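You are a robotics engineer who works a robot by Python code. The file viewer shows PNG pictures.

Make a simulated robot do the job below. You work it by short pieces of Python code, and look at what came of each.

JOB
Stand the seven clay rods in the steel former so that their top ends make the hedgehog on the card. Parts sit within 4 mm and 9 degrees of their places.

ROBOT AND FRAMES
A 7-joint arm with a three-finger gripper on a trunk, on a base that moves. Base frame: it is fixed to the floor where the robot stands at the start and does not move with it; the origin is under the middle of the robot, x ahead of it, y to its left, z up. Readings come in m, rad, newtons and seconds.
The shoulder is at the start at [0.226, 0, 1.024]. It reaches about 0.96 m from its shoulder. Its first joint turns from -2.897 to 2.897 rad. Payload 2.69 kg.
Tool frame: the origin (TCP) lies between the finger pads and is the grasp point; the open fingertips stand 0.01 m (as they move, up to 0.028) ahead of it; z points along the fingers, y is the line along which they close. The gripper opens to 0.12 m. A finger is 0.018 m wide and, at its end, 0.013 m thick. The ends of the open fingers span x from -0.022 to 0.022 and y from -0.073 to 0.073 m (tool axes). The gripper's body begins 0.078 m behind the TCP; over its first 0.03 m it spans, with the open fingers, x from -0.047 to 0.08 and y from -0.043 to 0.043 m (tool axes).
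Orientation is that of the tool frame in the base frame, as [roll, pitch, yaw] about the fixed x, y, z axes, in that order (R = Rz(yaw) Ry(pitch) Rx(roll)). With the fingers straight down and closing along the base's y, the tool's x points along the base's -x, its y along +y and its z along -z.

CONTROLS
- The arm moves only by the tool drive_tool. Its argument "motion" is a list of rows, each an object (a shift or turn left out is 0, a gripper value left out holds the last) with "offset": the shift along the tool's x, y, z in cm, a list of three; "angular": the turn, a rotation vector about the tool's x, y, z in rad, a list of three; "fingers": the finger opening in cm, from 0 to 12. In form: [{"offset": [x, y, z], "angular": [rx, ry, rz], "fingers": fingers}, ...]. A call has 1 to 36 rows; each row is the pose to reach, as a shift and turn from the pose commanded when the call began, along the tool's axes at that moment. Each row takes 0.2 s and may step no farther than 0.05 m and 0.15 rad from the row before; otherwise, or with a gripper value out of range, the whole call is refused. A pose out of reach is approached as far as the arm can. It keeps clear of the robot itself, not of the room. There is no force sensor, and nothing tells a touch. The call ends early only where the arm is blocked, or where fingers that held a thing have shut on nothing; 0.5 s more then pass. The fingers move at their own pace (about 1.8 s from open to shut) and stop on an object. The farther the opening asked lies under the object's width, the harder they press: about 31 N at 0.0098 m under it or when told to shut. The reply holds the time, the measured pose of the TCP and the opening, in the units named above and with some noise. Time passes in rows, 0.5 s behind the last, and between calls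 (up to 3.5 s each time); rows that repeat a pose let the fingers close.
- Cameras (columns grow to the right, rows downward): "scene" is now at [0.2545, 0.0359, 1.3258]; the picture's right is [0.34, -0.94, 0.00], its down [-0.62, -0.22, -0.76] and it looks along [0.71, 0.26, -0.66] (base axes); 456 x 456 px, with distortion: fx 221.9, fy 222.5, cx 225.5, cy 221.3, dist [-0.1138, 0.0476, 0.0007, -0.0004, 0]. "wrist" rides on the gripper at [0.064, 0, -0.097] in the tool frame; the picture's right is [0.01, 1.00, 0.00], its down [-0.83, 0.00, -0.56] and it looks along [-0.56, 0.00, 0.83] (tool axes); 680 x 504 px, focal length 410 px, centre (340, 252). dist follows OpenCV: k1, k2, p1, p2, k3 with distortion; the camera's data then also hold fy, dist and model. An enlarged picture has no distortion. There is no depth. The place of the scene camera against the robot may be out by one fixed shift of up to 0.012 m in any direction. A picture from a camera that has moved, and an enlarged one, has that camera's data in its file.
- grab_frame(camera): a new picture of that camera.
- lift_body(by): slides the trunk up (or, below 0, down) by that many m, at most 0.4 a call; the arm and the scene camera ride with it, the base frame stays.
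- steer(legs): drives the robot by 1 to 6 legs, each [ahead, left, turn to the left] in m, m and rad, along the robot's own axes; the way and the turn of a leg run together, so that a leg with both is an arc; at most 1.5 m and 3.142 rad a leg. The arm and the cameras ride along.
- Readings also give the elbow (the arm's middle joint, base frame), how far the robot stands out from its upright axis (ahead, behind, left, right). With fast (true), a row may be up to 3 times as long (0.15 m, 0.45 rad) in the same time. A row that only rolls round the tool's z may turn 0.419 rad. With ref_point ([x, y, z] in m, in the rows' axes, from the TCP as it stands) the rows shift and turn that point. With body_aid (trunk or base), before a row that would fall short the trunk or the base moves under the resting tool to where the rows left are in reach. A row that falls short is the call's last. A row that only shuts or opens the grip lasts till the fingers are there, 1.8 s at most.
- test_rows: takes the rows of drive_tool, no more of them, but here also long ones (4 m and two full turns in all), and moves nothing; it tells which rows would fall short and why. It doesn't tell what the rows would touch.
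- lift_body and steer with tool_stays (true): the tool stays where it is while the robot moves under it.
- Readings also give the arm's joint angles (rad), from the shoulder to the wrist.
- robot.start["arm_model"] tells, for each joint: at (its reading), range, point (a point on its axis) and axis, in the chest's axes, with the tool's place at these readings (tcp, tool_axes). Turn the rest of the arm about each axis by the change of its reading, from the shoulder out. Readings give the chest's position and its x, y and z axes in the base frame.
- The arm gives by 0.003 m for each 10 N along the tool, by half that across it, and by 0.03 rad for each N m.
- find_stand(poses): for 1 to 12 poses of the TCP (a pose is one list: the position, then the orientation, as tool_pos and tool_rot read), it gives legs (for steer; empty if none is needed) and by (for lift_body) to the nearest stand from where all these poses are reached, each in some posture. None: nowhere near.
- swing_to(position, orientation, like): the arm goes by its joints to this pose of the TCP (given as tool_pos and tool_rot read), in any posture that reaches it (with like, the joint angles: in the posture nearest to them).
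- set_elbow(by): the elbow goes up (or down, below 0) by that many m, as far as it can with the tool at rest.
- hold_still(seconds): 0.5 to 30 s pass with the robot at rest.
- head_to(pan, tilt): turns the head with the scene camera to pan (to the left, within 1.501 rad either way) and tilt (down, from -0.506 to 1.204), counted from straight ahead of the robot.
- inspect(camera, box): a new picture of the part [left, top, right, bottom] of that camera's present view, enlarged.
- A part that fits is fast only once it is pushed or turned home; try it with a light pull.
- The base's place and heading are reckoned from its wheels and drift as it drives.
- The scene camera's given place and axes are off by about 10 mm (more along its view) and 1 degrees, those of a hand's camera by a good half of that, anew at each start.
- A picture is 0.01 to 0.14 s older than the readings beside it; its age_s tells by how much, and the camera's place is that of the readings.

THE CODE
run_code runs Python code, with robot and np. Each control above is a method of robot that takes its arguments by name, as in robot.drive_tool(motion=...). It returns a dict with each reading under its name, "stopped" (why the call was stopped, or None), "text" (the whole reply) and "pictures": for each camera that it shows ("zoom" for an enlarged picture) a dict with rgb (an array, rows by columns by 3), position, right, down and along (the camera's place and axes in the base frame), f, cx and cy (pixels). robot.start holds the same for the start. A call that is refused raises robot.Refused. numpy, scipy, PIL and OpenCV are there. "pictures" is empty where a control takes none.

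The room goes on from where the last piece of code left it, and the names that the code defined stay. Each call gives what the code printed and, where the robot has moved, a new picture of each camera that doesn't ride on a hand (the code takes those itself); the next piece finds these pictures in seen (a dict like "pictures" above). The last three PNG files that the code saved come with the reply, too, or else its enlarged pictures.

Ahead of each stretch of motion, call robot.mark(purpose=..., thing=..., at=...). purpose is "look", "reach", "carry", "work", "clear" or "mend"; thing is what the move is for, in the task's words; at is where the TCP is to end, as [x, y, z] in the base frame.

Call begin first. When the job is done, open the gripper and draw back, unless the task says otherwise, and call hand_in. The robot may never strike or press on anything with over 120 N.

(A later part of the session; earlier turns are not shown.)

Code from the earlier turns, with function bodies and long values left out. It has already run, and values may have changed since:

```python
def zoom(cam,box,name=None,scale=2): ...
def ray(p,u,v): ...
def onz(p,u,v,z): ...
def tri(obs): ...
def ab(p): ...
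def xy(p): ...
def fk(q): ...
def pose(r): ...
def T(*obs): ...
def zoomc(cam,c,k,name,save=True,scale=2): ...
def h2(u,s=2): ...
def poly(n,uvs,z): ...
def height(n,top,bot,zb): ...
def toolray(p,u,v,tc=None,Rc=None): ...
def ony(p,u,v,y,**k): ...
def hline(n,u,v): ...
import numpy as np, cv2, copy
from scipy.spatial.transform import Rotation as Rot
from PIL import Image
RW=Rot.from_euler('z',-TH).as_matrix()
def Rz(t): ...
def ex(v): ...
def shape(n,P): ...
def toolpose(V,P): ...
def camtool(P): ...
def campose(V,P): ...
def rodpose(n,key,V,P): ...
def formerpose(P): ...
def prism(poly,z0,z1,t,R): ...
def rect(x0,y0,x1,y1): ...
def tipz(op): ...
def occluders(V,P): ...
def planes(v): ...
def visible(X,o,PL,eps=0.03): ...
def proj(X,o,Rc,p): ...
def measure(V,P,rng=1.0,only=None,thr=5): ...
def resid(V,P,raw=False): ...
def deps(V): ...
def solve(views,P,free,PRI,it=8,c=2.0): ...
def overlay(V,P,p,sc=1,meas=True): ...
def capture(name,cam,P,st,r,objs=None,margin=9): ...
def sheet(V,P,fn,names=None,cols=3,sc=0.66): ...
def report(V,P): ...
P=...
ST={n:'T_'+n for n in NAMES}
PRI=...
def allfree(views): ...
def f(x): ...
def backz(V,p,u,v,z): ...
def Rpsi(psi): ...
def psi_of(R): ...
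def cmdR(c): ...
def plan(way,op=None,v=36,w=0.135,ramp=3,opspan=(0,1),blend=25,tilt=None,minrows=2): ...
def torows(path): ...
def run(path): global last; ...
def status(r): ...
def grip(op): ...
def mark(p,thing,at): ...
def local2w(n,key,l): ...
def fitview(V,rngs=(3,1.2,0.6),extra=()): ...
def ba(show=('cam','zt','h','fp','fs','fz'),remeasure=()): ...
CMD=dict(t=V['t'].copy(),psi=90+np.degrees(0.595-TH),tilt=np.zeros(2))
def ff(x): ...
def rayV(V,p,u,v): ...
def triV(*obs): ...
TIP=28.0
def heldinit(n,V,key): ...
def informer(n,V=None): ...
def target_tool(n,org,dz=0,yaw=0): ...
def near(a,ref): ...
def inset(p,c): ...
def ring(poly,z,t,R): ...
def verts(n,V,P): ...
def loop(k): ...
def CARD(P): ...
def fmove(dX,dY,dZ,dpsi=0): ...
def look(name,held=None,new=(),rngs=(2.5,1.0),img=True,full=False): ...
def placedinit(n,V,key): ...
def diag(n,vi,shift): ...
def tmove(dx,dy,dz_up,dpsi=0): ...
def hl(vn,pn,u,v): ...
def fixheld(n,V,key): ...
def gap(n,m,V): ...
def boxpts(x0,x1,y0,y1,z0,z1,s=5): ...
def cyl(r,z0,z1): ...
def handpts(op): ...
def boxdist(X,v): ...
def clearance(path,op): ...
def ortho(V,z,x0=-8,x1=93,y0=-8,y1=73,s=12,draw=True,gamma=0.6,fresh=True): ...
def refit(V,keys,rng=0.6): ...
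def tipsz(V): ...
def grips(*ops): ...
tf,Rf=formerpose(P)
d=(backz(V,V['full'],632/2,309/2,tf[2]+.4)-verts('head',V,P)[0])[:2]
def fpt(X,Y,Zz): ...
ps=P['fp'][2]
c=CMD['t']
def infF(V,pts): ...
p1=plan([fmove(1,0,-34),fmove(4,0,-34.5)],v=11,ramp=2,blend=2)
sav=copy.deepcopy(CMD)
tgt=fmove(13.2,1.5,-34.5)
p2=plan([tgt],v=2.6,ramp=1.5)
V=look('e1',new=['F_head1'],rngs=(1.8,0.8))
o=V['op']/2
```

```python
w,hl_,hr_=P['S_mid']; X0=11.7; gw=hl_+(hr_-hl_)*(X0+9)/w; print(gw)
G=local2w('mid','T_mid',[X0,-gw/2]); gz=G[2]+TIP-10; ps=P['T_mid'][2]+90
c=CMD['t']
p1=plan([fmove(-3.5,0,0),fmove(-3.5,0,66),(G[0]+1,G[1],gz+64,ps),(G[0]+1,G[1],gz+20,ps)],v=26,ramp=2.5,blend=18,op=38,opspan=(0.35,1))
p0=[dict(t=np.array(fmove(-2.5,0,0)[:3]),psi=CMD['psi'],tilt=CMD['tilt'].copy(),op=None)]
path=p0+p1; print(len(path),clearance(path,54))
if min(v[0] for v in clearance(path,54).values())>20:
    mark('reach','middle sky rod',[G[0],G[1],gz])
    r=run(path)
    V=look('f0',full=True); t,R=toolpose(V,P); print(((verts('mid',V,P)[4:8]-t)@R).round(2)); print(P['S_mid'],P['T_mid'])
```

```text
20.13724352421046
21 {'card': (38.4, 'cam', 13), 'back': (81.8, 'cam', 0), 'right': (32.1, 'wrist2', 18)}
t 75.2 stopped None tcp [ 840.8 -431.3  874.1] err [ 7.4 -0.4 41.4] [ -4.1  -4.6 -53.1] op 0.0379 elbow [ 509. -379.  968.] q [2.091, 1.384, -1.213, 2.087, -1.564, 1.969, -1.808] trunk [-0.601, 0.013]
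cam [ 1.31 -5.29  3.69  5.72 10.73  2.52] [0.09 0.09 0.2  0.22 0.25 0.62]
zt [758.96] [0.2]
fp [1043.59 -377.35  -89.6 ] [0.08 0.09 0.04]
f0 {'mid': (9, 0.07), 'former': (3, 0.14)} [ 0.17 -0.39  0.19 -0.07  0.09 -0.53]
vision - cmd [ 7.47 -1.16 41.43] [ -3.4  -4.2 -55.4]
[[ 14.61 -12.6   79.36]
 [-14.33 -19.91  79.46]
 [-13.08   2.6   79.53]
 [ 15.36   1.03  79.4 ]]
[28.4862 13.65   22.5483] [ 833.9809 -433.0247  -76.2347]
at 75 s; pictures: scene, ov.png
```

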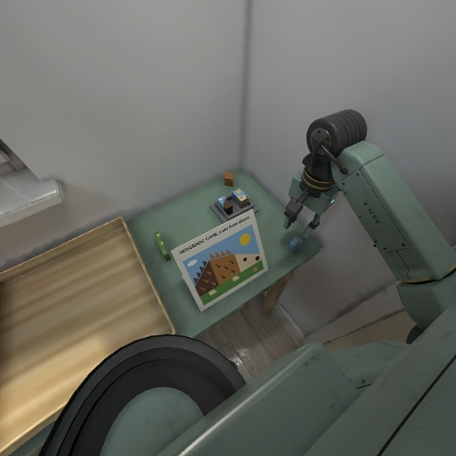

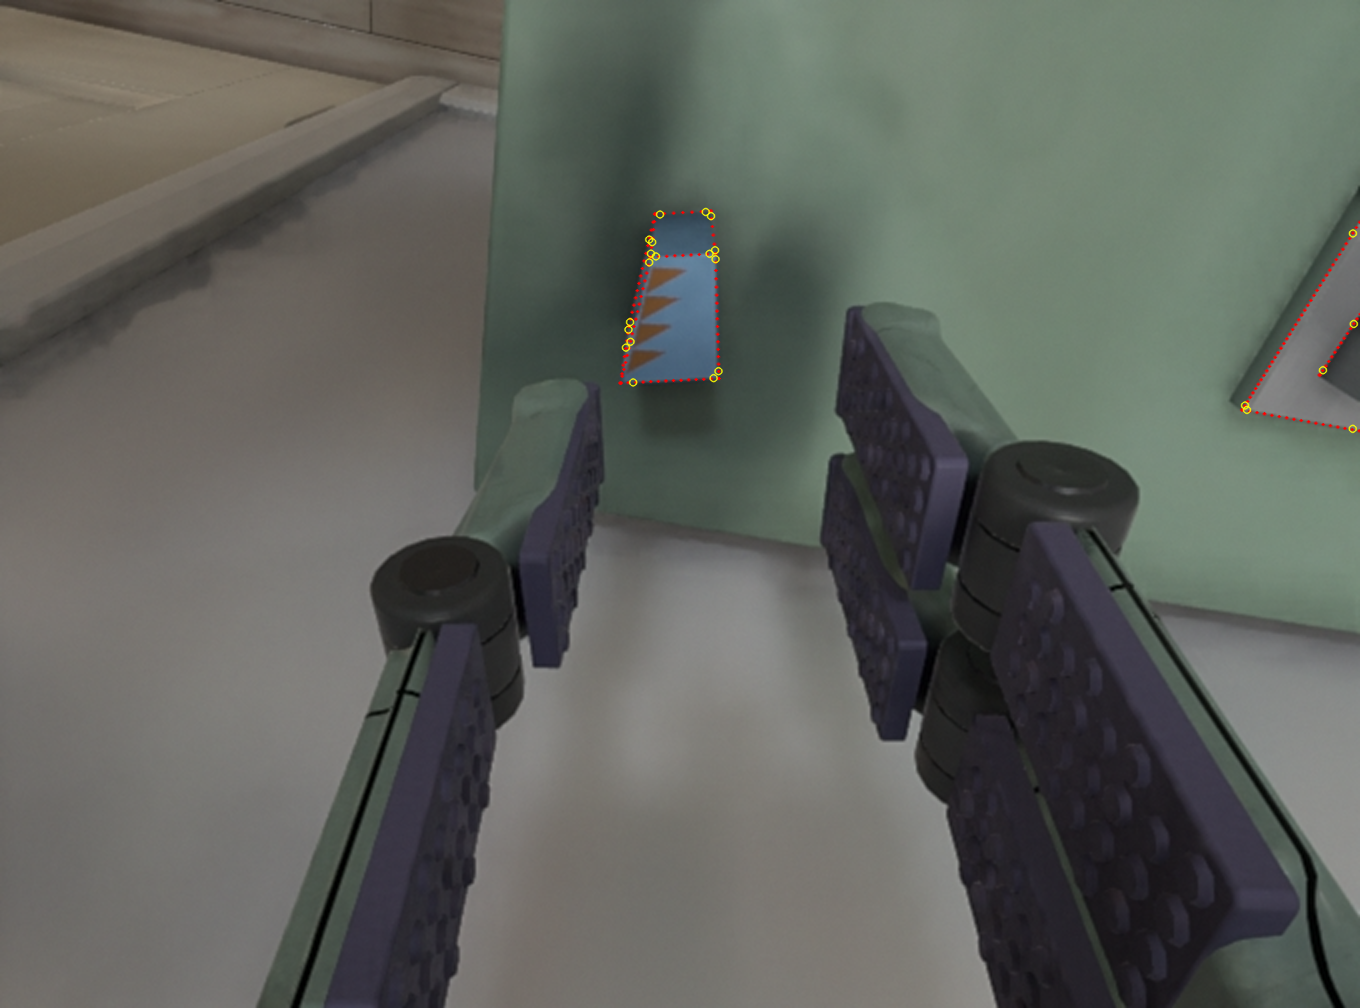

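```python
print(r['text'])
for x in path[-7:]: print(x['t'].round(1),round(x['psi'],1))
print(toolpose(V,P)[0],psi_of(toolpose(V,P)[1]))
```

```text
t: 75.2
tool_pos: [0.9361, 0.129, 0.8741]
tool_rot: [3.138, 0.005, 2.369]
gripper_width: 0.0379
joint angles: [2.091, 1.384, -1.213, 2.087, -1.564, 1.969, -1.808]
elbow: [0.6342, -0.0188, 0.9682]
out of reach, approached as far as the arm can: row 19 (row 19: the arm would meet the robot's body; short by 0.023 m and 0.052 rad)
joints allow a turn about the tool's z of: [0.873, -1.047]
trunk travel left (down, up): [-0.601, 0.013]
robot x, y, heading: [0.3888, 0.2092, 0.597]
stands out: [0.454, 0.306, 0.306, 0.422]
chest position: [0.4928, 0.2794, 1.0233]
chest axes: [[0.8276, 0.5614, 0.0], [-0.5614, 0.8276, 0.0], [0.0, 0.0, 1.0]]
head pan, tilt: [-0.578, 0.92]
[ 883.9 -427.1  875.5] -11.6
[ 869.3 -428.2  875.8] -4.2
[ 854.7 -429.3  876.2] 3.1
[ 840.1 -430.4  873.7] 10.4
[ 833.4 -430.9  852.4] 13.8
[ 833.4 -430.9  837.6] 13.8
[ 833.4 -430.9  832.7] 13.8
[ 840.8712 -432.0507  874.0908] 10.601719885890207
at 75 s; pictures: none, as the robot has not moved
```

```python
t,R=toolpose(V,P); CMD.update(t=t.copy(),psi=psi_of(R),tilt=np.zeros(2))
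G=local2w('mid','T_mid',[X0,-gw/2]); gz=G[2]+TIP-10; ps=P['T_mid'][2]+90
path=plan([(G[0],G[1],gz+40,ps),(G[0],G[1],gz,ps)],v=14,ramp=2,blend=10)
print(robot.test_rows(motion=torows(path))['text'])
def basepose(t,psi): return [*map(float,RW.T@np.array(t)/1000),*map(float,Rot.from_matrix(RW.T@Rpsi(psi)).as_euler('xyz'))]
Gb=local2w('body','T_body',[14,14]); Gg=local2w('grass','T_grass',[41.6,6.8])
print(robot.find_stand(poses=[basepose([G[0],G[1],gz],ps),basepose(fpt(38,55,55),0),basepose(Gb+[0,0,20],57),basepose(Gg+[0,0,16],177)])['text'])
```

```text
would fall short: row 2, 3, 4, 5, 6, 7 (row 2: the arm would meet the robot's body; short by 0.008 m and 0.017 rad; another posture of the arm reaches the last pose; with body_aid the robot looks for a place from which the rows are in reach)
legs: [[0.0, -0.075, 0.0]]
by: 0.0
at 75 s; pictures: scene
```

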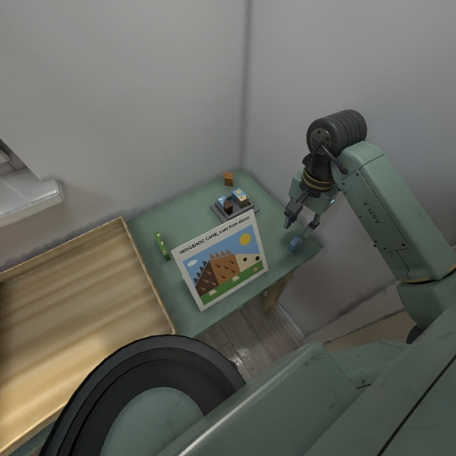

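```python
mark('reach','middle sky rod',[G[0],G[1],gz])
r=robot.steer(legs=[[-0.05,0.0,0.0]],tool_stays=True); last=r; status(r); print(r['text'])
```

```text
t 77.0 stopped None tcp [ 841.9 -432.   873.9] err [ 1.   0.1 -0.2] [-2.7 -2.1 -2.7] op 0.0379 elbow [ 506. -396.  978.] q [1.958, 1.415, -1.23, 2.005, -1.576, 1.941, -1.749] trunk [-0.6, 0.013]
t: 77.0
tool_pos: [0.9374, 0.129, 0.8739]
tool_rot: [3.14, 0.003, 2.364]
gripper_width: 0.0379
joint angles: [1.958, 1.415, -1.23, 2.005, -1.576, 1.941, -1.749]
elbow: [0.6413, -0.0342, 0.9784]
trunk travel left (down, up): [-0.6, 0.013]
robot x, y, heading: [0.3482, 0.185, 0.596]
stands out: [0.504, 0.306, 0.306, 0.425]
chest position: [0.4536, 0.2511, 1.0227]
chest axes: [[0.8278, 0.5611, 0.0002], [-0.5611, 0.8278, 0.0], [-0.0002, -0.0001, 1.0]]
head pan, tilt: [-0.578, 0.92]
at 77 s; pictures: scene
```

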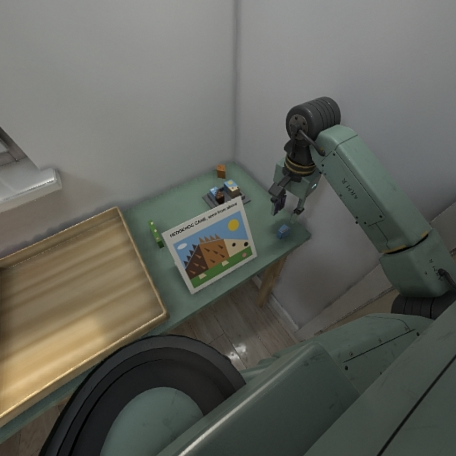

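```python
lib=open('lib.py').read()
lib=lib.replace("d=P.get('V_'+V['name'],np.zeros(6)); return V['t']+d[:3],ex(d[3:]*1e-3)@V['R']",
"""d=P.get('V_'+V['name'],np.zeros(6)); t,R=V['t']+d[:3],ex(d[3:]*1e-3)@V['R']
    if V.get('odo'):
        o=P[V['odo']]; Q=Rz(o[3]*1e-3); c=np.array([390.,-50,0]); t=Q@(t-c)+c+o[:3]; R=Q@R
    return t,R""")
lib=lib.replace("V=dict(name=name,cam=cam,","V=dict(odo=ODO,name=name,cam=cam,").replace("'fc','rc',","'fc','rc',V.get('odo') or 'zt',")
open('lib.py','w').write(lib); exec(lib)
ODO='odo1'; P['odo1']=np.zeros(4); PRI['odo1']=(np.zeros(4),np.array([3,3,0.3,6.]))
V=capture('f1','wrist',P,ST,last,margin=12); fitview(V,(4,1.5,0.8)); report(V,P)
sd=solve([V],P,['V_f1','odo1'],PRI); report(V,P); print(P['odo1'],sd['odo1'])
t,R=toolpose(V,P); print(t,psi_of(R),Rot.from_matrix(R@Rpsi(psi_of(R)).T).as_rotvec()*1e3)
CMD.update(t=t.copy(),psi=psi_of(R),tilt=np.zeros(2))
path=plan([(G[0],G[1],gz+40,ps),(G[0],G[1],gz,ps)],v=14,ramp=2,blend=10)
print(robot.test_rows(motion=torows(path))['text'],clearance(path,38))
Image.fromarray(overlay(V,P,V['full'],1)).save('ov.png')
```

```text
f1 {'mid': (5, 0.06), 'former': (3, 0.06)} [-0.65  0.34  0.07  1.03  1.92 -2.17]
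f1 {'mid': (5, 0.09), 'former': (3, 0.05)} [-0.    0.01 -0.12  0.07  0.33 -0.05]
[-0.1911  0.9986 -0.0864 -1.4998] [0.6283 0.7166 0.2398 1.3753]
[ 841.8749 -431.793   874.435 ] 10.321333381603083 [-3.2597 -1.7751 -0.002 ]
every row is in reach {'card': (55.7, 'body', 6), 'back': (304.9, 'wrist2', 0), 'right': (31.6, 'wrist2', 0)}
at 77 s; pictures: scene, ov.png
```

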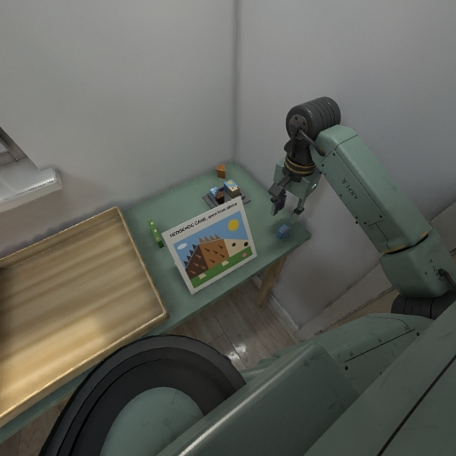

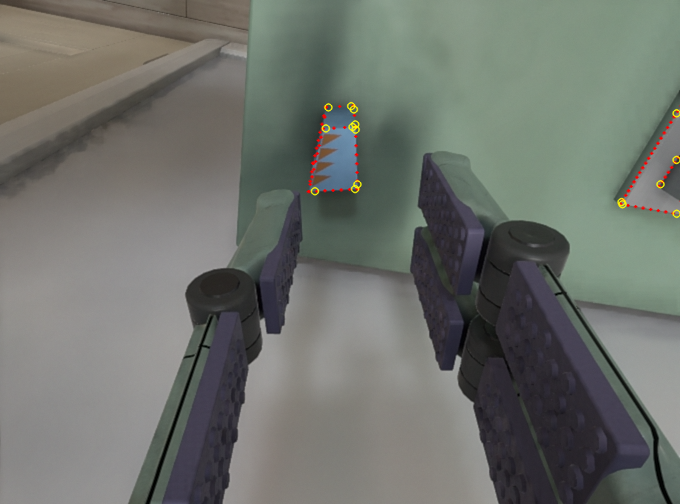

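```python
r=run(path); print([l for l in r['text'].split('\n') if 'reach' in l])
V=look('f2',img=True); t,R=toolpose(V,P); B=(verts('mid',V,P)[4:8]-t)@R; print(B.round(2))
if abs(B[2:,1].mean()-gw/2)<1.3 and 16<B[0,2]<21 and 10.3<B[3,0]<14:
    heldinit('mid',V,'H_mid0'); print(P['H_mid0'].round(2))
    r=grip(gw-4)
    V=look('f3',held='mid')
```

```text
t 79.5 stopped None tcp [ 833.3 -431.4  812.6] err [ 0.9 -0.6 -0. ] [-1.4  1.3  5.1] op 0.0379 elbow [ 475. -390. 1004.] q [2.046, 1.504, -1.463, 2.049, -1.581, 1.698, -1.831] trunk [-0.6, 0.013]
[]
f2 {'mid': (9, 0.13)} [ 0.58  0.52 -0.03  0.13  0.02  0.18]
vision - cmd [1.2  0.42 0.04] [-1.2  0.8  2.5]
[[ 11.6   -4.8   18.03]
 [-16.86 -13.77  18.07]
 [-16.92   8.78  18.04]
 [ 11.57   8.85  18.02]]
[  2.65  -0.24 -18.04  -0.14   0.06   0.05]
t 80.7 stopped None tcp [ 833.3 -431.4  812.6] err [ 0.9 -0.6 -0. ] [-1.4  1.3  5.1] op 0.0201 elbow [ 475. -390. 1004.] q [2.046, 1.504, -1.463, 2.051, -1.581, 1.698, -1.831] trunk [-0.6, 0.013]
H_mid7 [  2.61   0.92 -17.78   0.82   0.01  -0.04] [0.18 0.07 0.27 0.24 0.14 0.24]
f3 {'mid': (7, 0.02)} [ 0.  0.  0. -0.  0. -0.]
vision - cmd [ 0.62 -0.03  0.08] [-1.4  0.7  2.3]
at 81 s; pictures: scene, ov.png
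```

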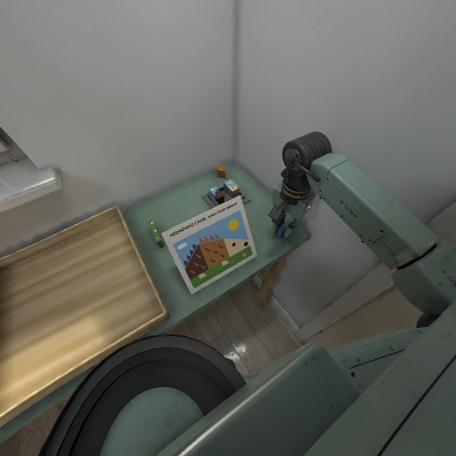

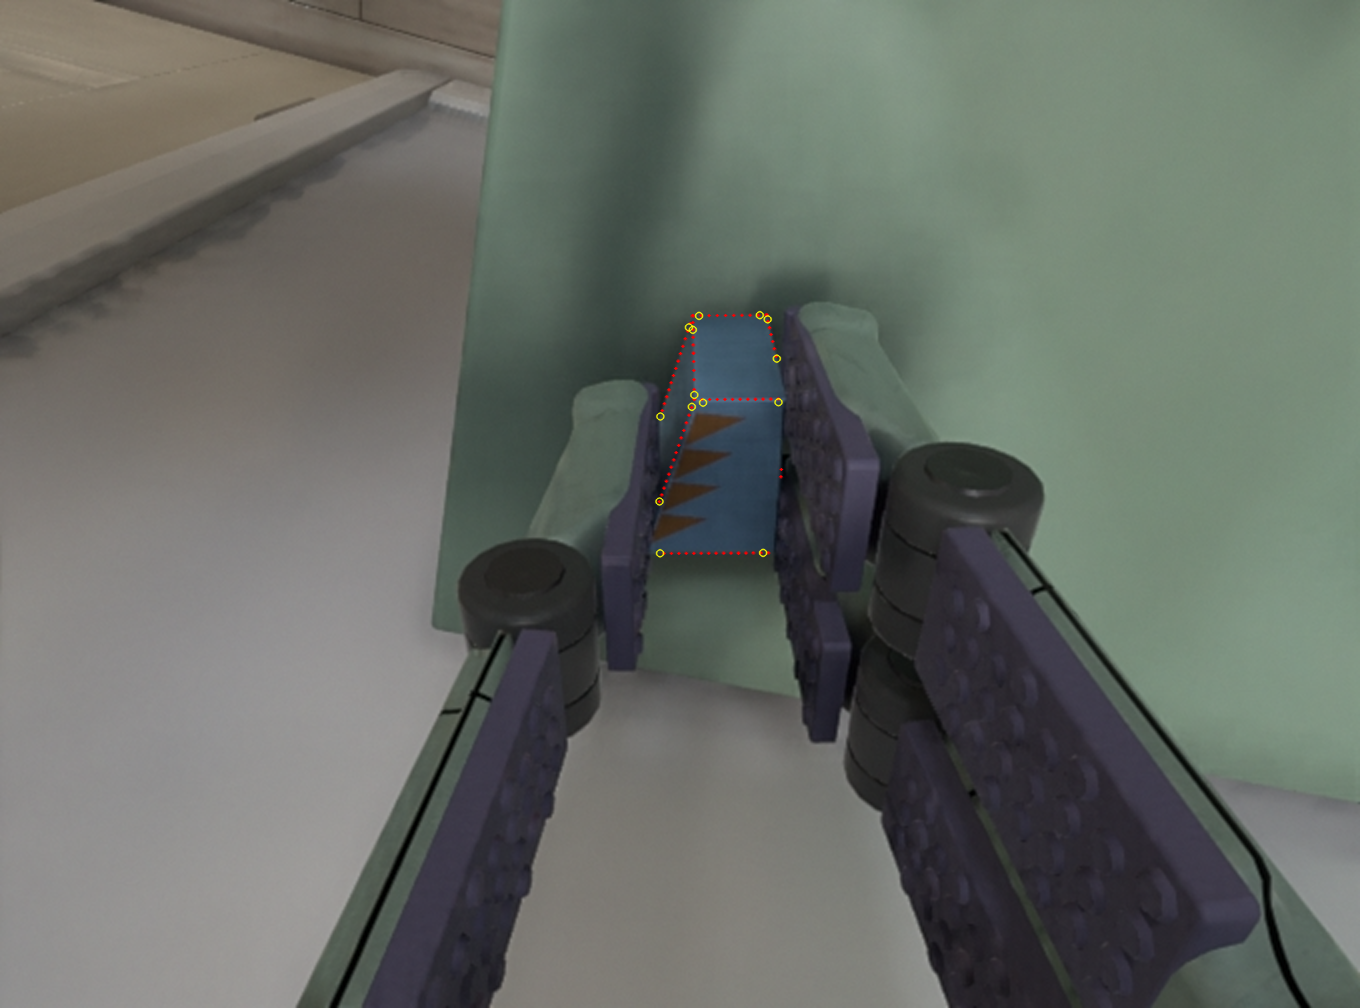

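```python
P['H_mid0'][3]=0.8; fixheld('mid',V,'H_mid0')
xl=(informer('cloud')[1:3,0].max()+informer('sun')[[0,3],0].min()-P['S_mid'][0])/2; print(xl)
t,R=target_tool('mid',[xl,P['fs'][1]-2.5],dz=42); ps=near(psi_of(R),0); print(t,ps)
c=CMD['t']
path=plan([(c[0]+4,c[1],c[2]+72,CMD['psi']),(t[0],t[1],t[2]+26,ps),(*t,ps)],v=28,blend=18,ramp=2.5); print(len(path),clearance(path,21))
tx=robot.test_rows(motion=torows(path))['text']; print(tx)
if tx.startswith('every'):
    mark('carry','middle sky rod',t+[2.5,0,-42])
    r=run(path)
    V=look('f4',held='mid',rngs=(3,1.2,0.7),full=True); print(informer('mid',V)[:8].round(2),P['odo1'])
```

```text
H_mid0 [  2.71   0.93 -17.93   0.84   0.02   0.  ] [0.1  0.07 0.15 0.24 0.14 0.2 ]
f3 {'mid': (7, 0.02)} [ 0.  0.  0. -0.  0.  0.]
25.893494995220088
[1063.4698 -372.3052  862.1723] -0.4473251090982448
14 {'card': (48.5, 'knuck', 6), 'back': (81.6, 'wrist2', 12), 'right': (32.2, 'wrist2', 0)}
every row is in reach
t 83.9 stopped None tcp [1064.9 -372.2  862.7] err [1.4 0.1 0.5] [-4.  -4.6  5.2] op 0.0201 elbow [ 707. -404. 1068.] q [1.401, 1.693, -1.499, 1.595, -1.452, 1.635, -1.382] trunk [-0.6, 0.013]
cam [ 1.33 -5.29  3.73  5.79 10.76  2.16] [0.09 0.09 0.17 0.22 0.25 0.59]
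zt [758.88] [0.18]
fp [1043.61 -377.35  -89.59] [0.08 0.08 0.03]
H_mid8 [  2.79   0.98 -18.28   0.86  -0.05   0.01] [0.2  0.11 0.32 0.25 0.14 0.24]
f4 {'cloud': (5, 0.1), 'dark': (6, 0.15), 'head': (4, 0.1), 'mid': (7, 0.02), 'body': (3, 0.07), 'former': (12, 0.23)} [-0.07 -0.5  -0.07 -0.    0.25  0.85]
vision - cmd [ 0.91 -0.09  0.35] [-4.3 -4.2  4.5]
[[26.33 49.62 42.01]
 [54.86 40.86 42.1 ]
 [54.76 63.43 42.18]
 [26.27 63.3  42.06]
 [26.19 49.5  77.32]
 [54.71 40.74 77.41]
 [54.61 63.31 77.49]
 [26.12 63.18 77.37]] [-0.3266  0.4603 -0.1075 -0.5041]
at 84 s; pictures: scene, ov.png
```

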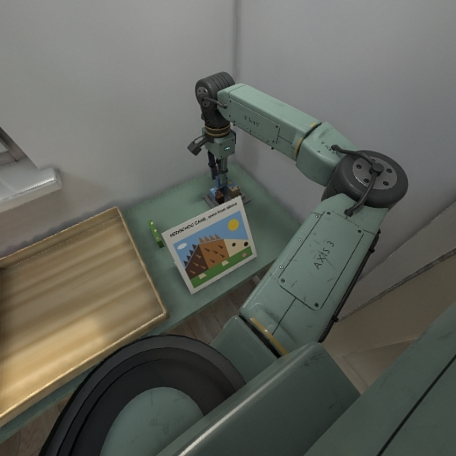

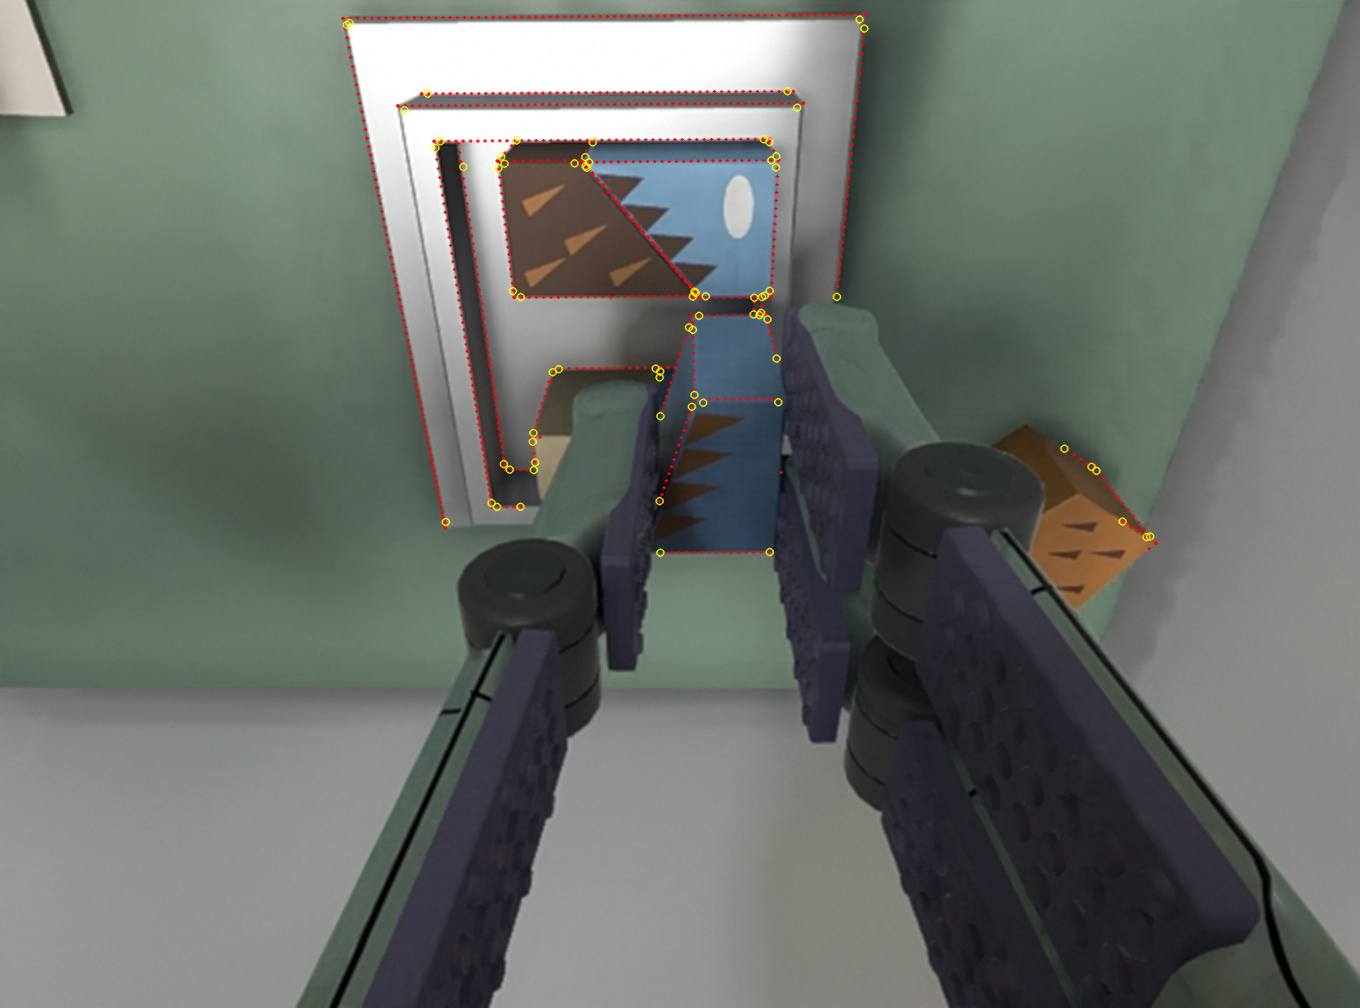

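```python
def rmove(V,n,dX,dY,dZ,dyaw=0,lx=0,ly=0):
    """shift the held rod's foot by (dX,dY,dZ), lean its top toward +X/+Y by lx/ly degrees"""
    Rf=formerpose(P)[1]; t,R=toolpose(V,P); foot=R.T@(verts(n,V,P)[:4].mean(0)-t)
    tl=CMD['tilt']+(Rf@np.array([-ly,lx,0]))[:2]; new=dict(psi=CMD['psi']+dyaw,tilt=tl)
    tt=CMD['t']+cmdR(CMD)@foot+Rf@np.array([dX,dY,dZ])-cmdR(new)@foot
    return (*tt,new['psi']),tl
V['st']['mid']='H_mid0'; ST['mid']='H_mid0'; ba(show=('H_mid0',)); report(V,P); print(informer('mid',V)[:4].round(2))
wp,tl=rmove(V,'mid',-0.5,-0.5,-3.7,-0.2,0.2,0.9)
r=run(plan([wp],v=2,ramp=1.5,tilt=tl))
V=look('f5',rngs=(2,0.8),img=False); print(informer('mid',V)[:8].round(2))
Image.fromarray(overlay(V,P,V['full'],1)).save('ov.png')
```

```text
H_mid0 [  2.69   0.97 -18.02   0.86  -0.03  -0.02] [0.11 0.1  0.16 0.18 0.1  0.15]
f4 {'cloud': (5, 0.1), 'dark': (6, 0.15), 'head': (4, 0.1), 'mid': (7, 0.03), 'body': (3, 0.07), 'former': (12, 0.23)} [-0.08 -0.5  -0.07 -0.    0.25  0.85]
[[26.25 49.62 42.22]
 [54.78 40.86 42.32]
 [54.68 63.42 42.41]
 [26.19 63.29 42.27]]
t 84.7 stopped None tcp [1065.3 -371.6  858.1] err [ 1.5  0.3 -0.4] [-5.2  0.9 -1.3] op 0.0201 elbow [ 713. -403. 1068.] q [1.389, 1.691, -1.51, 1.581, -1.447, 1.646, -1.375] trunk [-0.6, 0.013]
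f5 {'sun': (2, 0.36), 'cloud': (5, 0.11), 'dark': (6, 0.16), 'head': (1, 0.03), 'mid': (7, 0.04), 'body': (3, 0.1), 'former': (9, 0.25)} [-0.39  0.12  0.43  0.2  -0.14  1.52]
vision - cmd [0.67 0.75 0.23] [-4.7  0.9 -0.7]
[[24.89 48.72 38.54]
 [53.34 39.71 38.74]
 [53.43 62.27 38.35]
 [24.94 62.39 38.3 ]
 [24.83 49.32 73.85]
 [53.28 40.32 74.04]
 [53.38 62.87 73.66]
 [24.89 62.99 73.61]]
at 85 s; pictures: scene, ov.png
```

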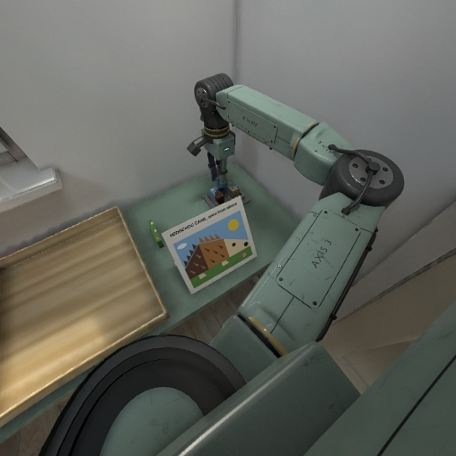

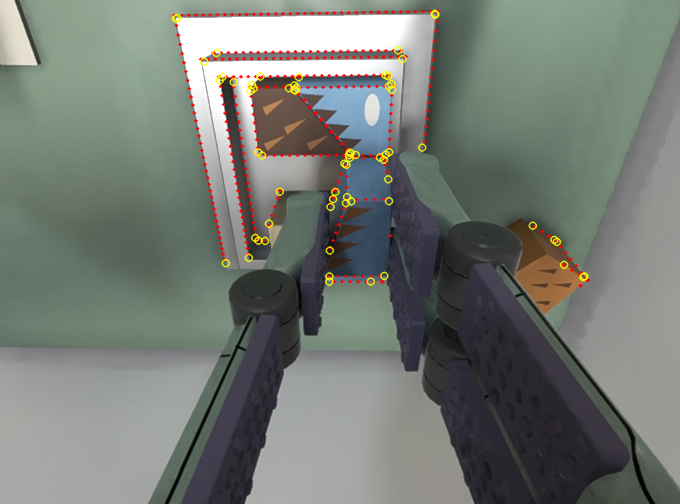

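```python
def rowsat(*pts): return [dict(t=np.array(p[:3]),psi=p[3],tilt=CMD['tilt'].copy(),op=None) for p in pts]
r=run(rowsat(fmove(0.7,0,-0.4),fmove(0.75,0,-1.2),fmove(0.75,0,-2.4),fmove(0.75,0,-3.6)))
V=look('f6',rngs=(1.5,0.7),img=False); print(informer('mid',V)[:8].round(2))
p=zoomc('wrist',(365,165),5,'z',save=False); Image.fromarray(overlay(V,P,p,1,meas=False)).save('ov.png')
```

```text
t 85.9 stopped None tcp [1065.8 -371.6  854. ] err [ 2.   1.1 -0.9] [-5.2  0.9 -1.3] op 0.0201 elbow [ 710. -405. 1065.] q [1.391, 1.686, -1.515, 1.583, -1.454, 1.641, -1.375] trunk [-0.6, 0.013]
f6 {'sun': (2, 0.15), 'cloud': (5, 0.1), 'dark': (6, 0.16), 'head': (1, 0.01), 'mid': (6, 0.04), 'body': (3, 0.1), 'former': (10, 0.24)} [-1.08  0.    0.23  0.02  0.26  1.46]
vision - cmd [ 0.45  0.99 -0.55] [-5.2  0.7 -0.7]
[[25.42 48.52 34.15]
 [53.87 39.51 34.36]
 [53.97 62.07 33.98]
 [25.48 62.19 33.92]
 [25.35 49.11 69.46]
 [53.8  40.1  69.67]
 [53.9  62.66 69.29]
 [25.41 62.78 69.23]]
at 86 s; pictures: scene, ov.png
```

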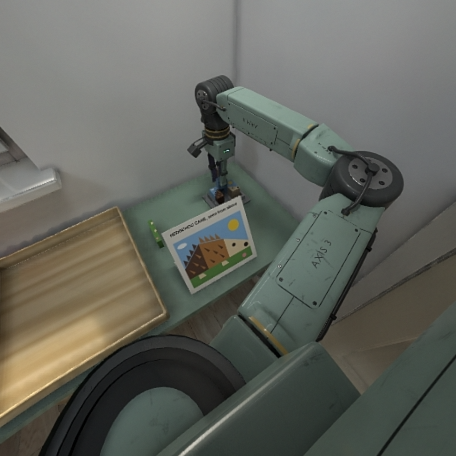

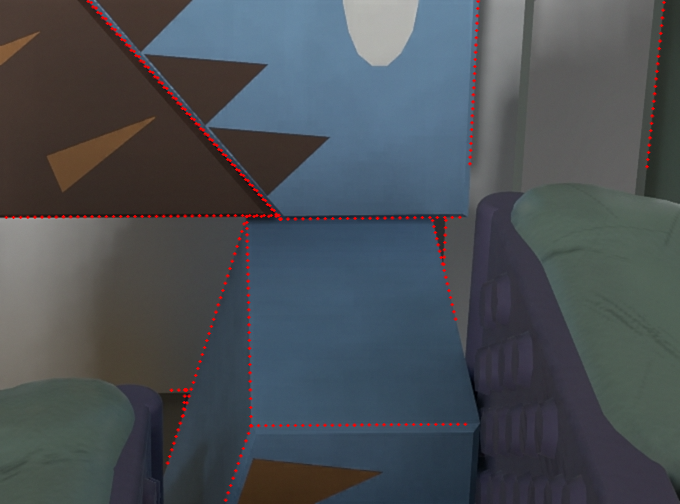

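```python
r=run(plan([fmove(0.1,1.0,-17.3,0.1),fmove(0.1,3.0,-20.3,0.15)],v=5,ramp=2,blend=1))
V=look('f7',rngs=(1.8,0.7),img=True); print(informer('mid',V)[:8].round(2))
o=V['op']/2; print(infF(V,[[22,o,28],[-22,o,28],[10,-o-5,28],[-10,-o-5,28]]))
```

```text
t 87.4 stopped None tcp [1068.3 -373.4  835.1] err [ 1.5 -0.6  0.5] [-5.2  2.9 -4. ] op 0.0201 elbow [ 711. -406. 1056.] q [1.386, 1.662, -1.543, 1.58, -1.478, 1.616, -1.377] trunk [-0.6, 0.013]
f7 {'sun': (2, 0.03), 'cloud': (5, 0.09), 'dark': (6, 0.15), 'head': (1, 0.02), 'mid': (5, 0.08), 'body': (3, 0.09), 'former': (8, 0.3)} [-0.62  0.24 -0.54 -0.13 -0.22  1.39]
vision - cmd [ 0.08  0.25 -0.28] [-5.2  2.  -3.3]
[[26.26 51.07 14.14]
 [54.71 42.06 14.36]
 [54.8  64.62 13.95]
 [26.32 64.74 13.89]
 [26.19 51.71 49.44]
 [54.64 42.7  49.66]
 [54.73 65.26 49.25]
 [26.25 65.38 49.19]]
[[15.96 65.64 39.2 ]
 [59.95 64.8  39.29]
 [27.47 40.32 39.67]
 [47.47 39.94 39.71]]
at 87 s; pictures: scene, ov.png
```

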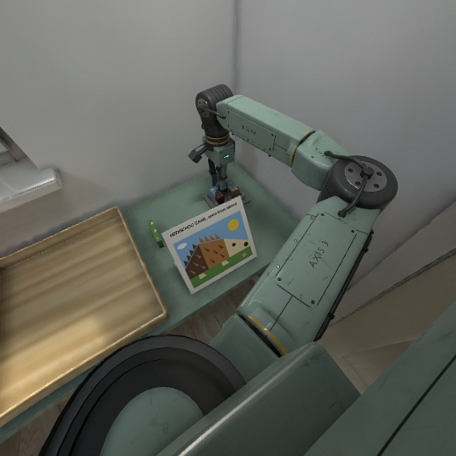

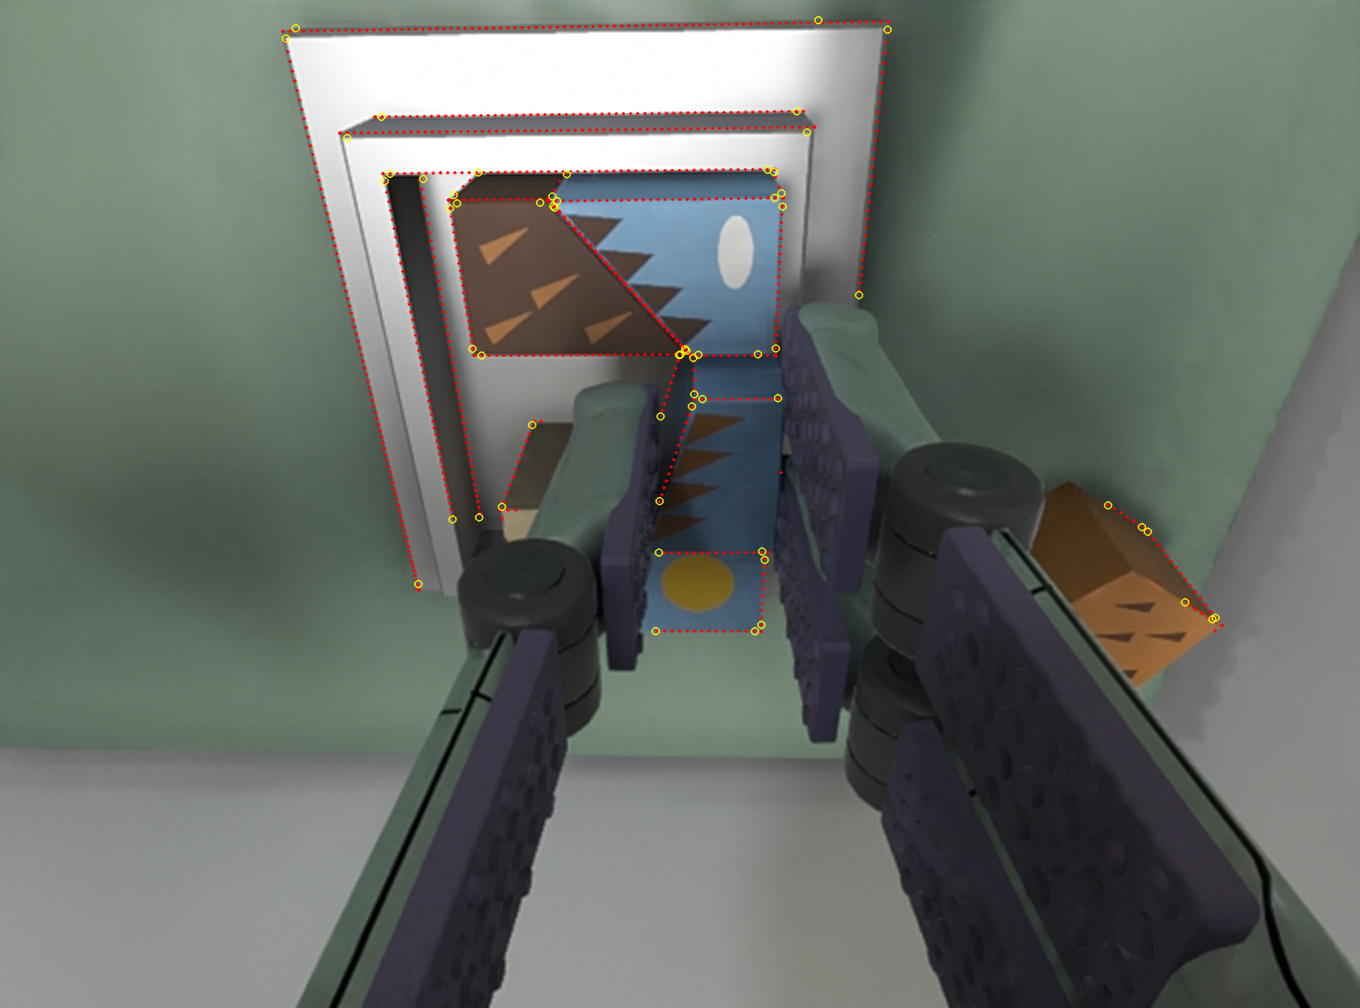

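```python
r=run(plan([fmove(-0.1,0,-7.0,0.15)],v=3,ramp=1.5))
V=look('f8',rngs=(1.8,0.7),img=True); B=informer('mid',V)[:8]; print(B.round(2))
o=V['op']/2; print(infF(V,[[22,o,28],[-22,o,28],[10,-o-5,28],[-10,-o-5,28]]))
```

```text
t 88.6 stopped None tcp [1069.1 -372.   827.5] err [ 2.3  0.7 -0.1] [-3.3  3.9  1.4] op 0.0201 elbow [ 713. -402. 1056.] q [1.382, 1.653, -1.553, 1.581, -1.485, 1.607, -1.382] trunk [-0.6, 0.013]
f8 {'sun': (2, 0.04), 'cloud': (5, 0.18), 'dark': (6, 0.09), 'head': (1, 0.04), 'mid': (5, 0.07), 'body': (2, 0.11), 'former': (8, 0.39)} [-1.14  0.46 -0.19  0.28 -0.04  1.75]
vision - cmd [ 0.07  0.88 -0.65] [-4.3  4.1  2.2]
[[25.51 50.86  6.79]
 [54.03 42.09  7.  ]
 [53.95 64.65  6.54]
 [25.46 64.53  6.51]
 [25.47 51.58 42.09]
 [53.99 42.8  42.3 ]
 [53.9  65.36 41.84]
 [25.42 65.25 41.81]]
[[15.12 65.41 31.83]
 [59.11 64.92 31.88]
 [26.84 40.18 32.34]
 [46.84 39.96 32.36]]
at 89 s; pictures: scene, ov.png
```

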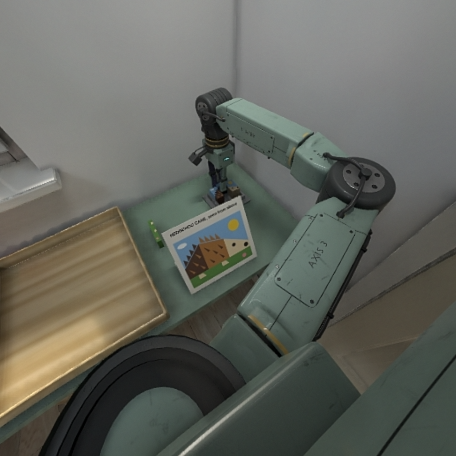

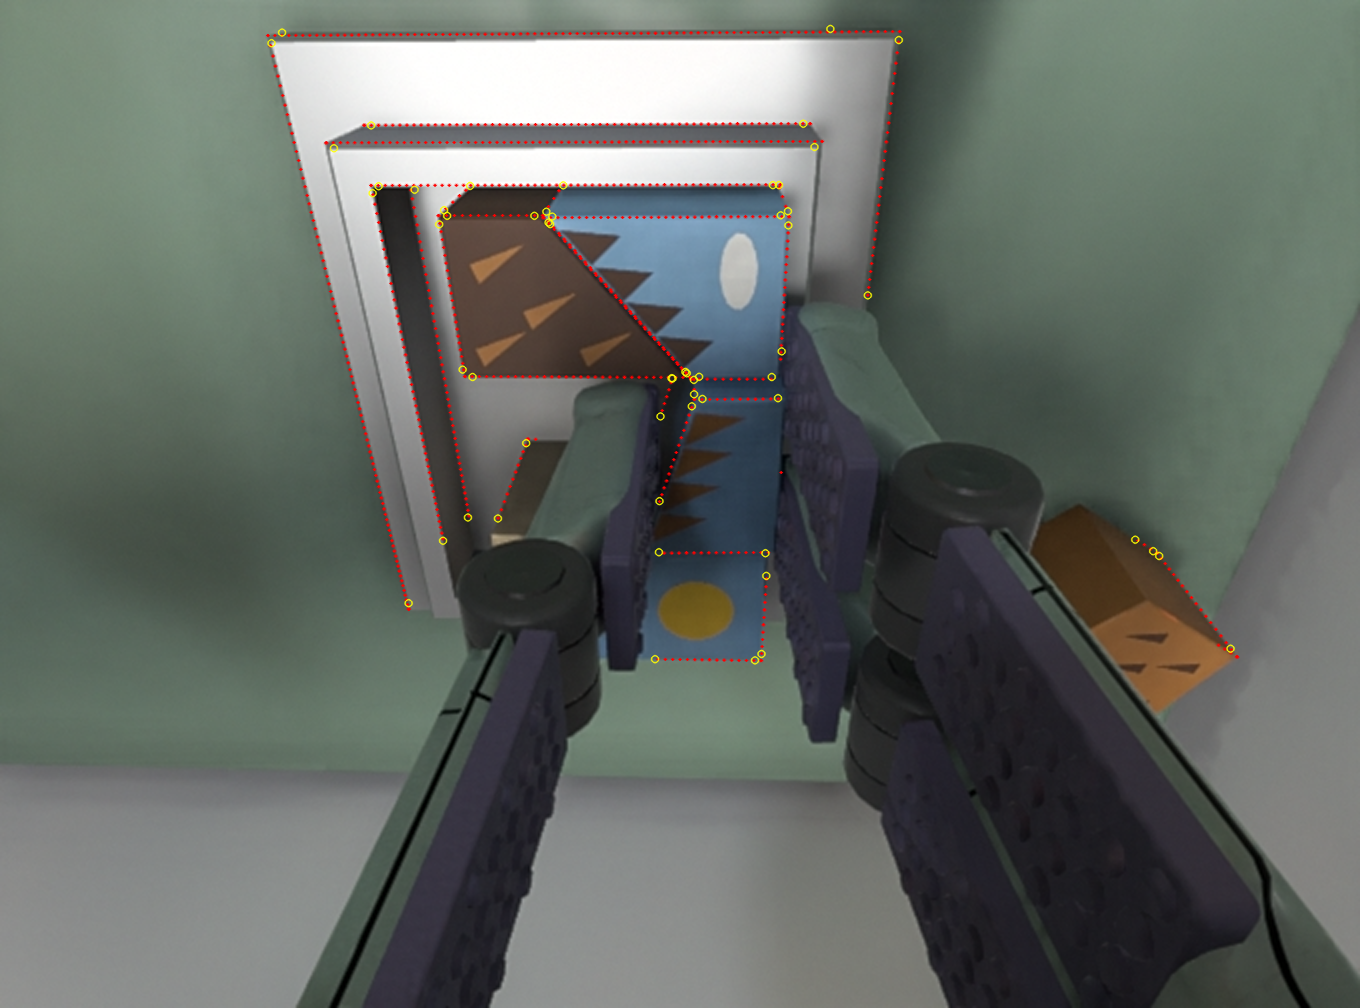

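```python
wp,tl=rmove(V,'mid',0.0,0.3,-6.0,0,0,-0.85)
r=run(plan([wp],v=2.5,ramp=1.5,tilt=tl))
V=look('f9',rngs=(1.5,0.7),img=True); B=informer('mid',V)[:8]; print(B.round(2))
if B[:4,2].mean()<1.3:
    mark('clear','middle sky rod',CMD['t']+[0,0,35])
    placedinit('mid',V,'F_mid'); r=grip(29)
    V=look('f10',new=['F_mid'],rngs=(1.2,0.7),full=True); print(informer('mid',V)[:4].round(2))
```

```text
t 89.7 stopped None tcp [1066.7 -371.5  821. ] err [ 0.4  1.2 -0.6] [-1.5  0.7 -0.6] op 0.0201 elbow [ 711. -406. 1047.] q [1.395, 1.642, -1.555, 1.595, -1.496, 1.588, -1.379] trunk [-0.6, 0.013]
f9 {'sun': (3, 0.17), 'cloud': (5, 0.16), 'dark': (6, 0.1), 'head': (1, 0.18), 'mid': (4, 0.06), 'body': (3, 0.12), 'former': (8, 0.39)} [-0.41 -0.46  1.09  0.17  0.04  2.45]
vision - cmd [-0.09  0.66  0.1 ] [-0.8  1.4 -0.2]
[[25.53 51.17  1.49]
 [54.04 42.32  1.45]
 [54.   64.88  1.39]
 [25.51 64.84  1.45]
 [25.62 51.26 36.8 ]
 [54.12 42.42 36.76]
 [54.08 64.98 36.7 ]
 [25.59 64.94 36.77]]
at 90 s; pictures: scene, ov.png
```

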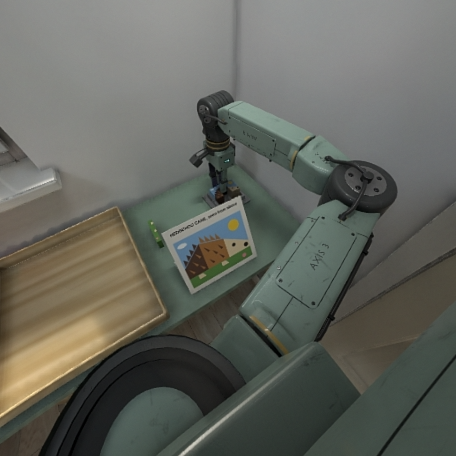

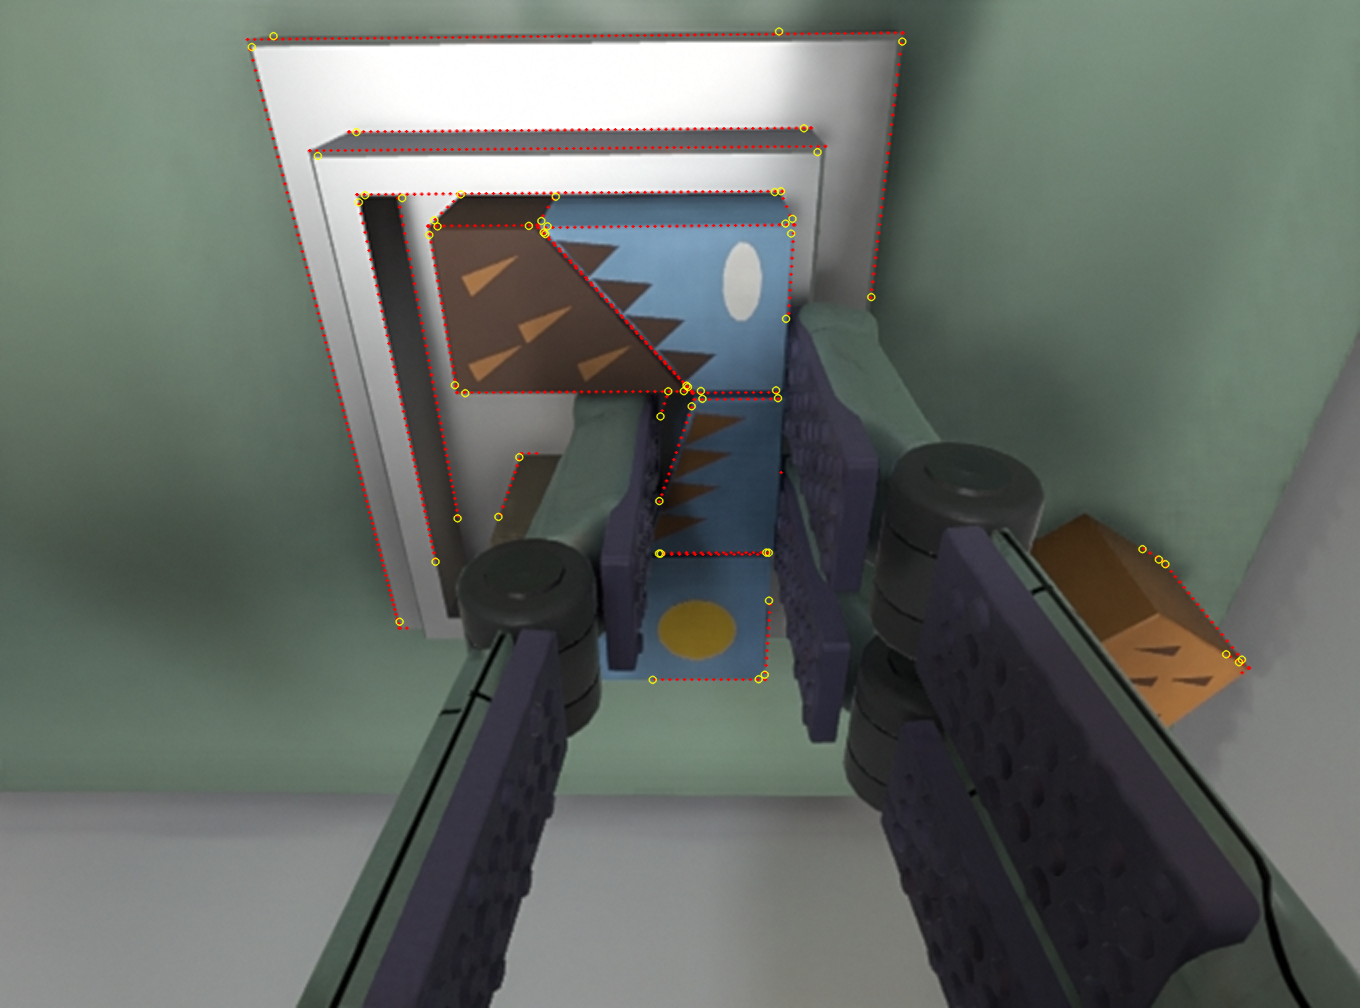

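```python
r=run(rowsat(fmove(0.1,0,-0.8),fmove(0.1,0,-1.3)))
V=look('f9b',rngs=(1.2,0.7),img=True); B=informer('mid',V)[:8]; print(B[:4].round(2))
if B[:4,2].mean()<1.0:
    mark('clear','middle sky rod',CMD['t']+[0,0,35])
    placedinit('mid',V,'F_mid'); r=grip(29)
    V=look('f10',new=['F_mid'],rngs=(1.2,0.7),full=True); print(informer('mid',V)[:4].round(2))
```

```text
t 90.6 stopped None tcp [1067.2 -370.9  820.2] err [ 0.8  1.9 -0.1] [-1.5  0.7 -0.6] op 0.0201 elbow [ 711. -405. 1050.] q [1.396, 1.641, -1.557, 1.595, -1.497, 1.587, -1.379] trunk [-0.6, 0.013]
f9b {'sun': (3, 0.1), 'cloud': (5, 0.16), 'dark': (6, 0.09), 'head': (1, 0.18), 'mid': (4, 0.07), 'body': (3, 0.11), 'former': (8, 0.37)} [-0.74 -0.55  0.11  0.28 -0.1   1.91]
vision - cmd [-0.11  0.63  0.2 ] [-1.2  1.2  0.2]
[[25.69 51.16  0.29]
 [54.2  42.32  0.26]
 [54.15 64.88  0.2 ]
 [25.66 64.83  0.26]]
t 91.2 stopped None tcp [1069.5 -371.8  819.5] err [ 3.2  1.1 -0.8] [-1.5  1.7  0.4] op 0.0292 elbow [ 710. -406. 1047.] q [1.391, 1.641, -1.557, 1.588, -1.499, 1.587, -1.382] trunk [-0.6, 0.013]
cam [ 1.36 -5.28  3.61  5.68 10.85  1.92] [0.08 0.09 0.16 0.2  0.23 0.56]
zt [758.9] [0.17]
fp [1043.64 -377.4   -89.58] [0.08 0.08 0.03]
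F_mid [1066.92 -374.59  -89.2 ] [0.1  0.11 0.2 ]
f10 {'sun': (4, 0.12), 'cloud': (5, 0.17), 'dark': (6, 0.07), 'mid': (6, 0.06), 'former': (9, 0.29)} [ 0.   -0.52 -0.36  0.05  0.07  0.32]
vision - cmd [ 1.53 -0.21 -0.77] [-1.4  2.3  0.4]
[[25.49 50.96  0.37]
 [54.06 42.26  0.37]
 [53.91 64.83  0.37]
 [25.41 64.64  0.37]]
at 91 s; pictures: scene, ov.png
```

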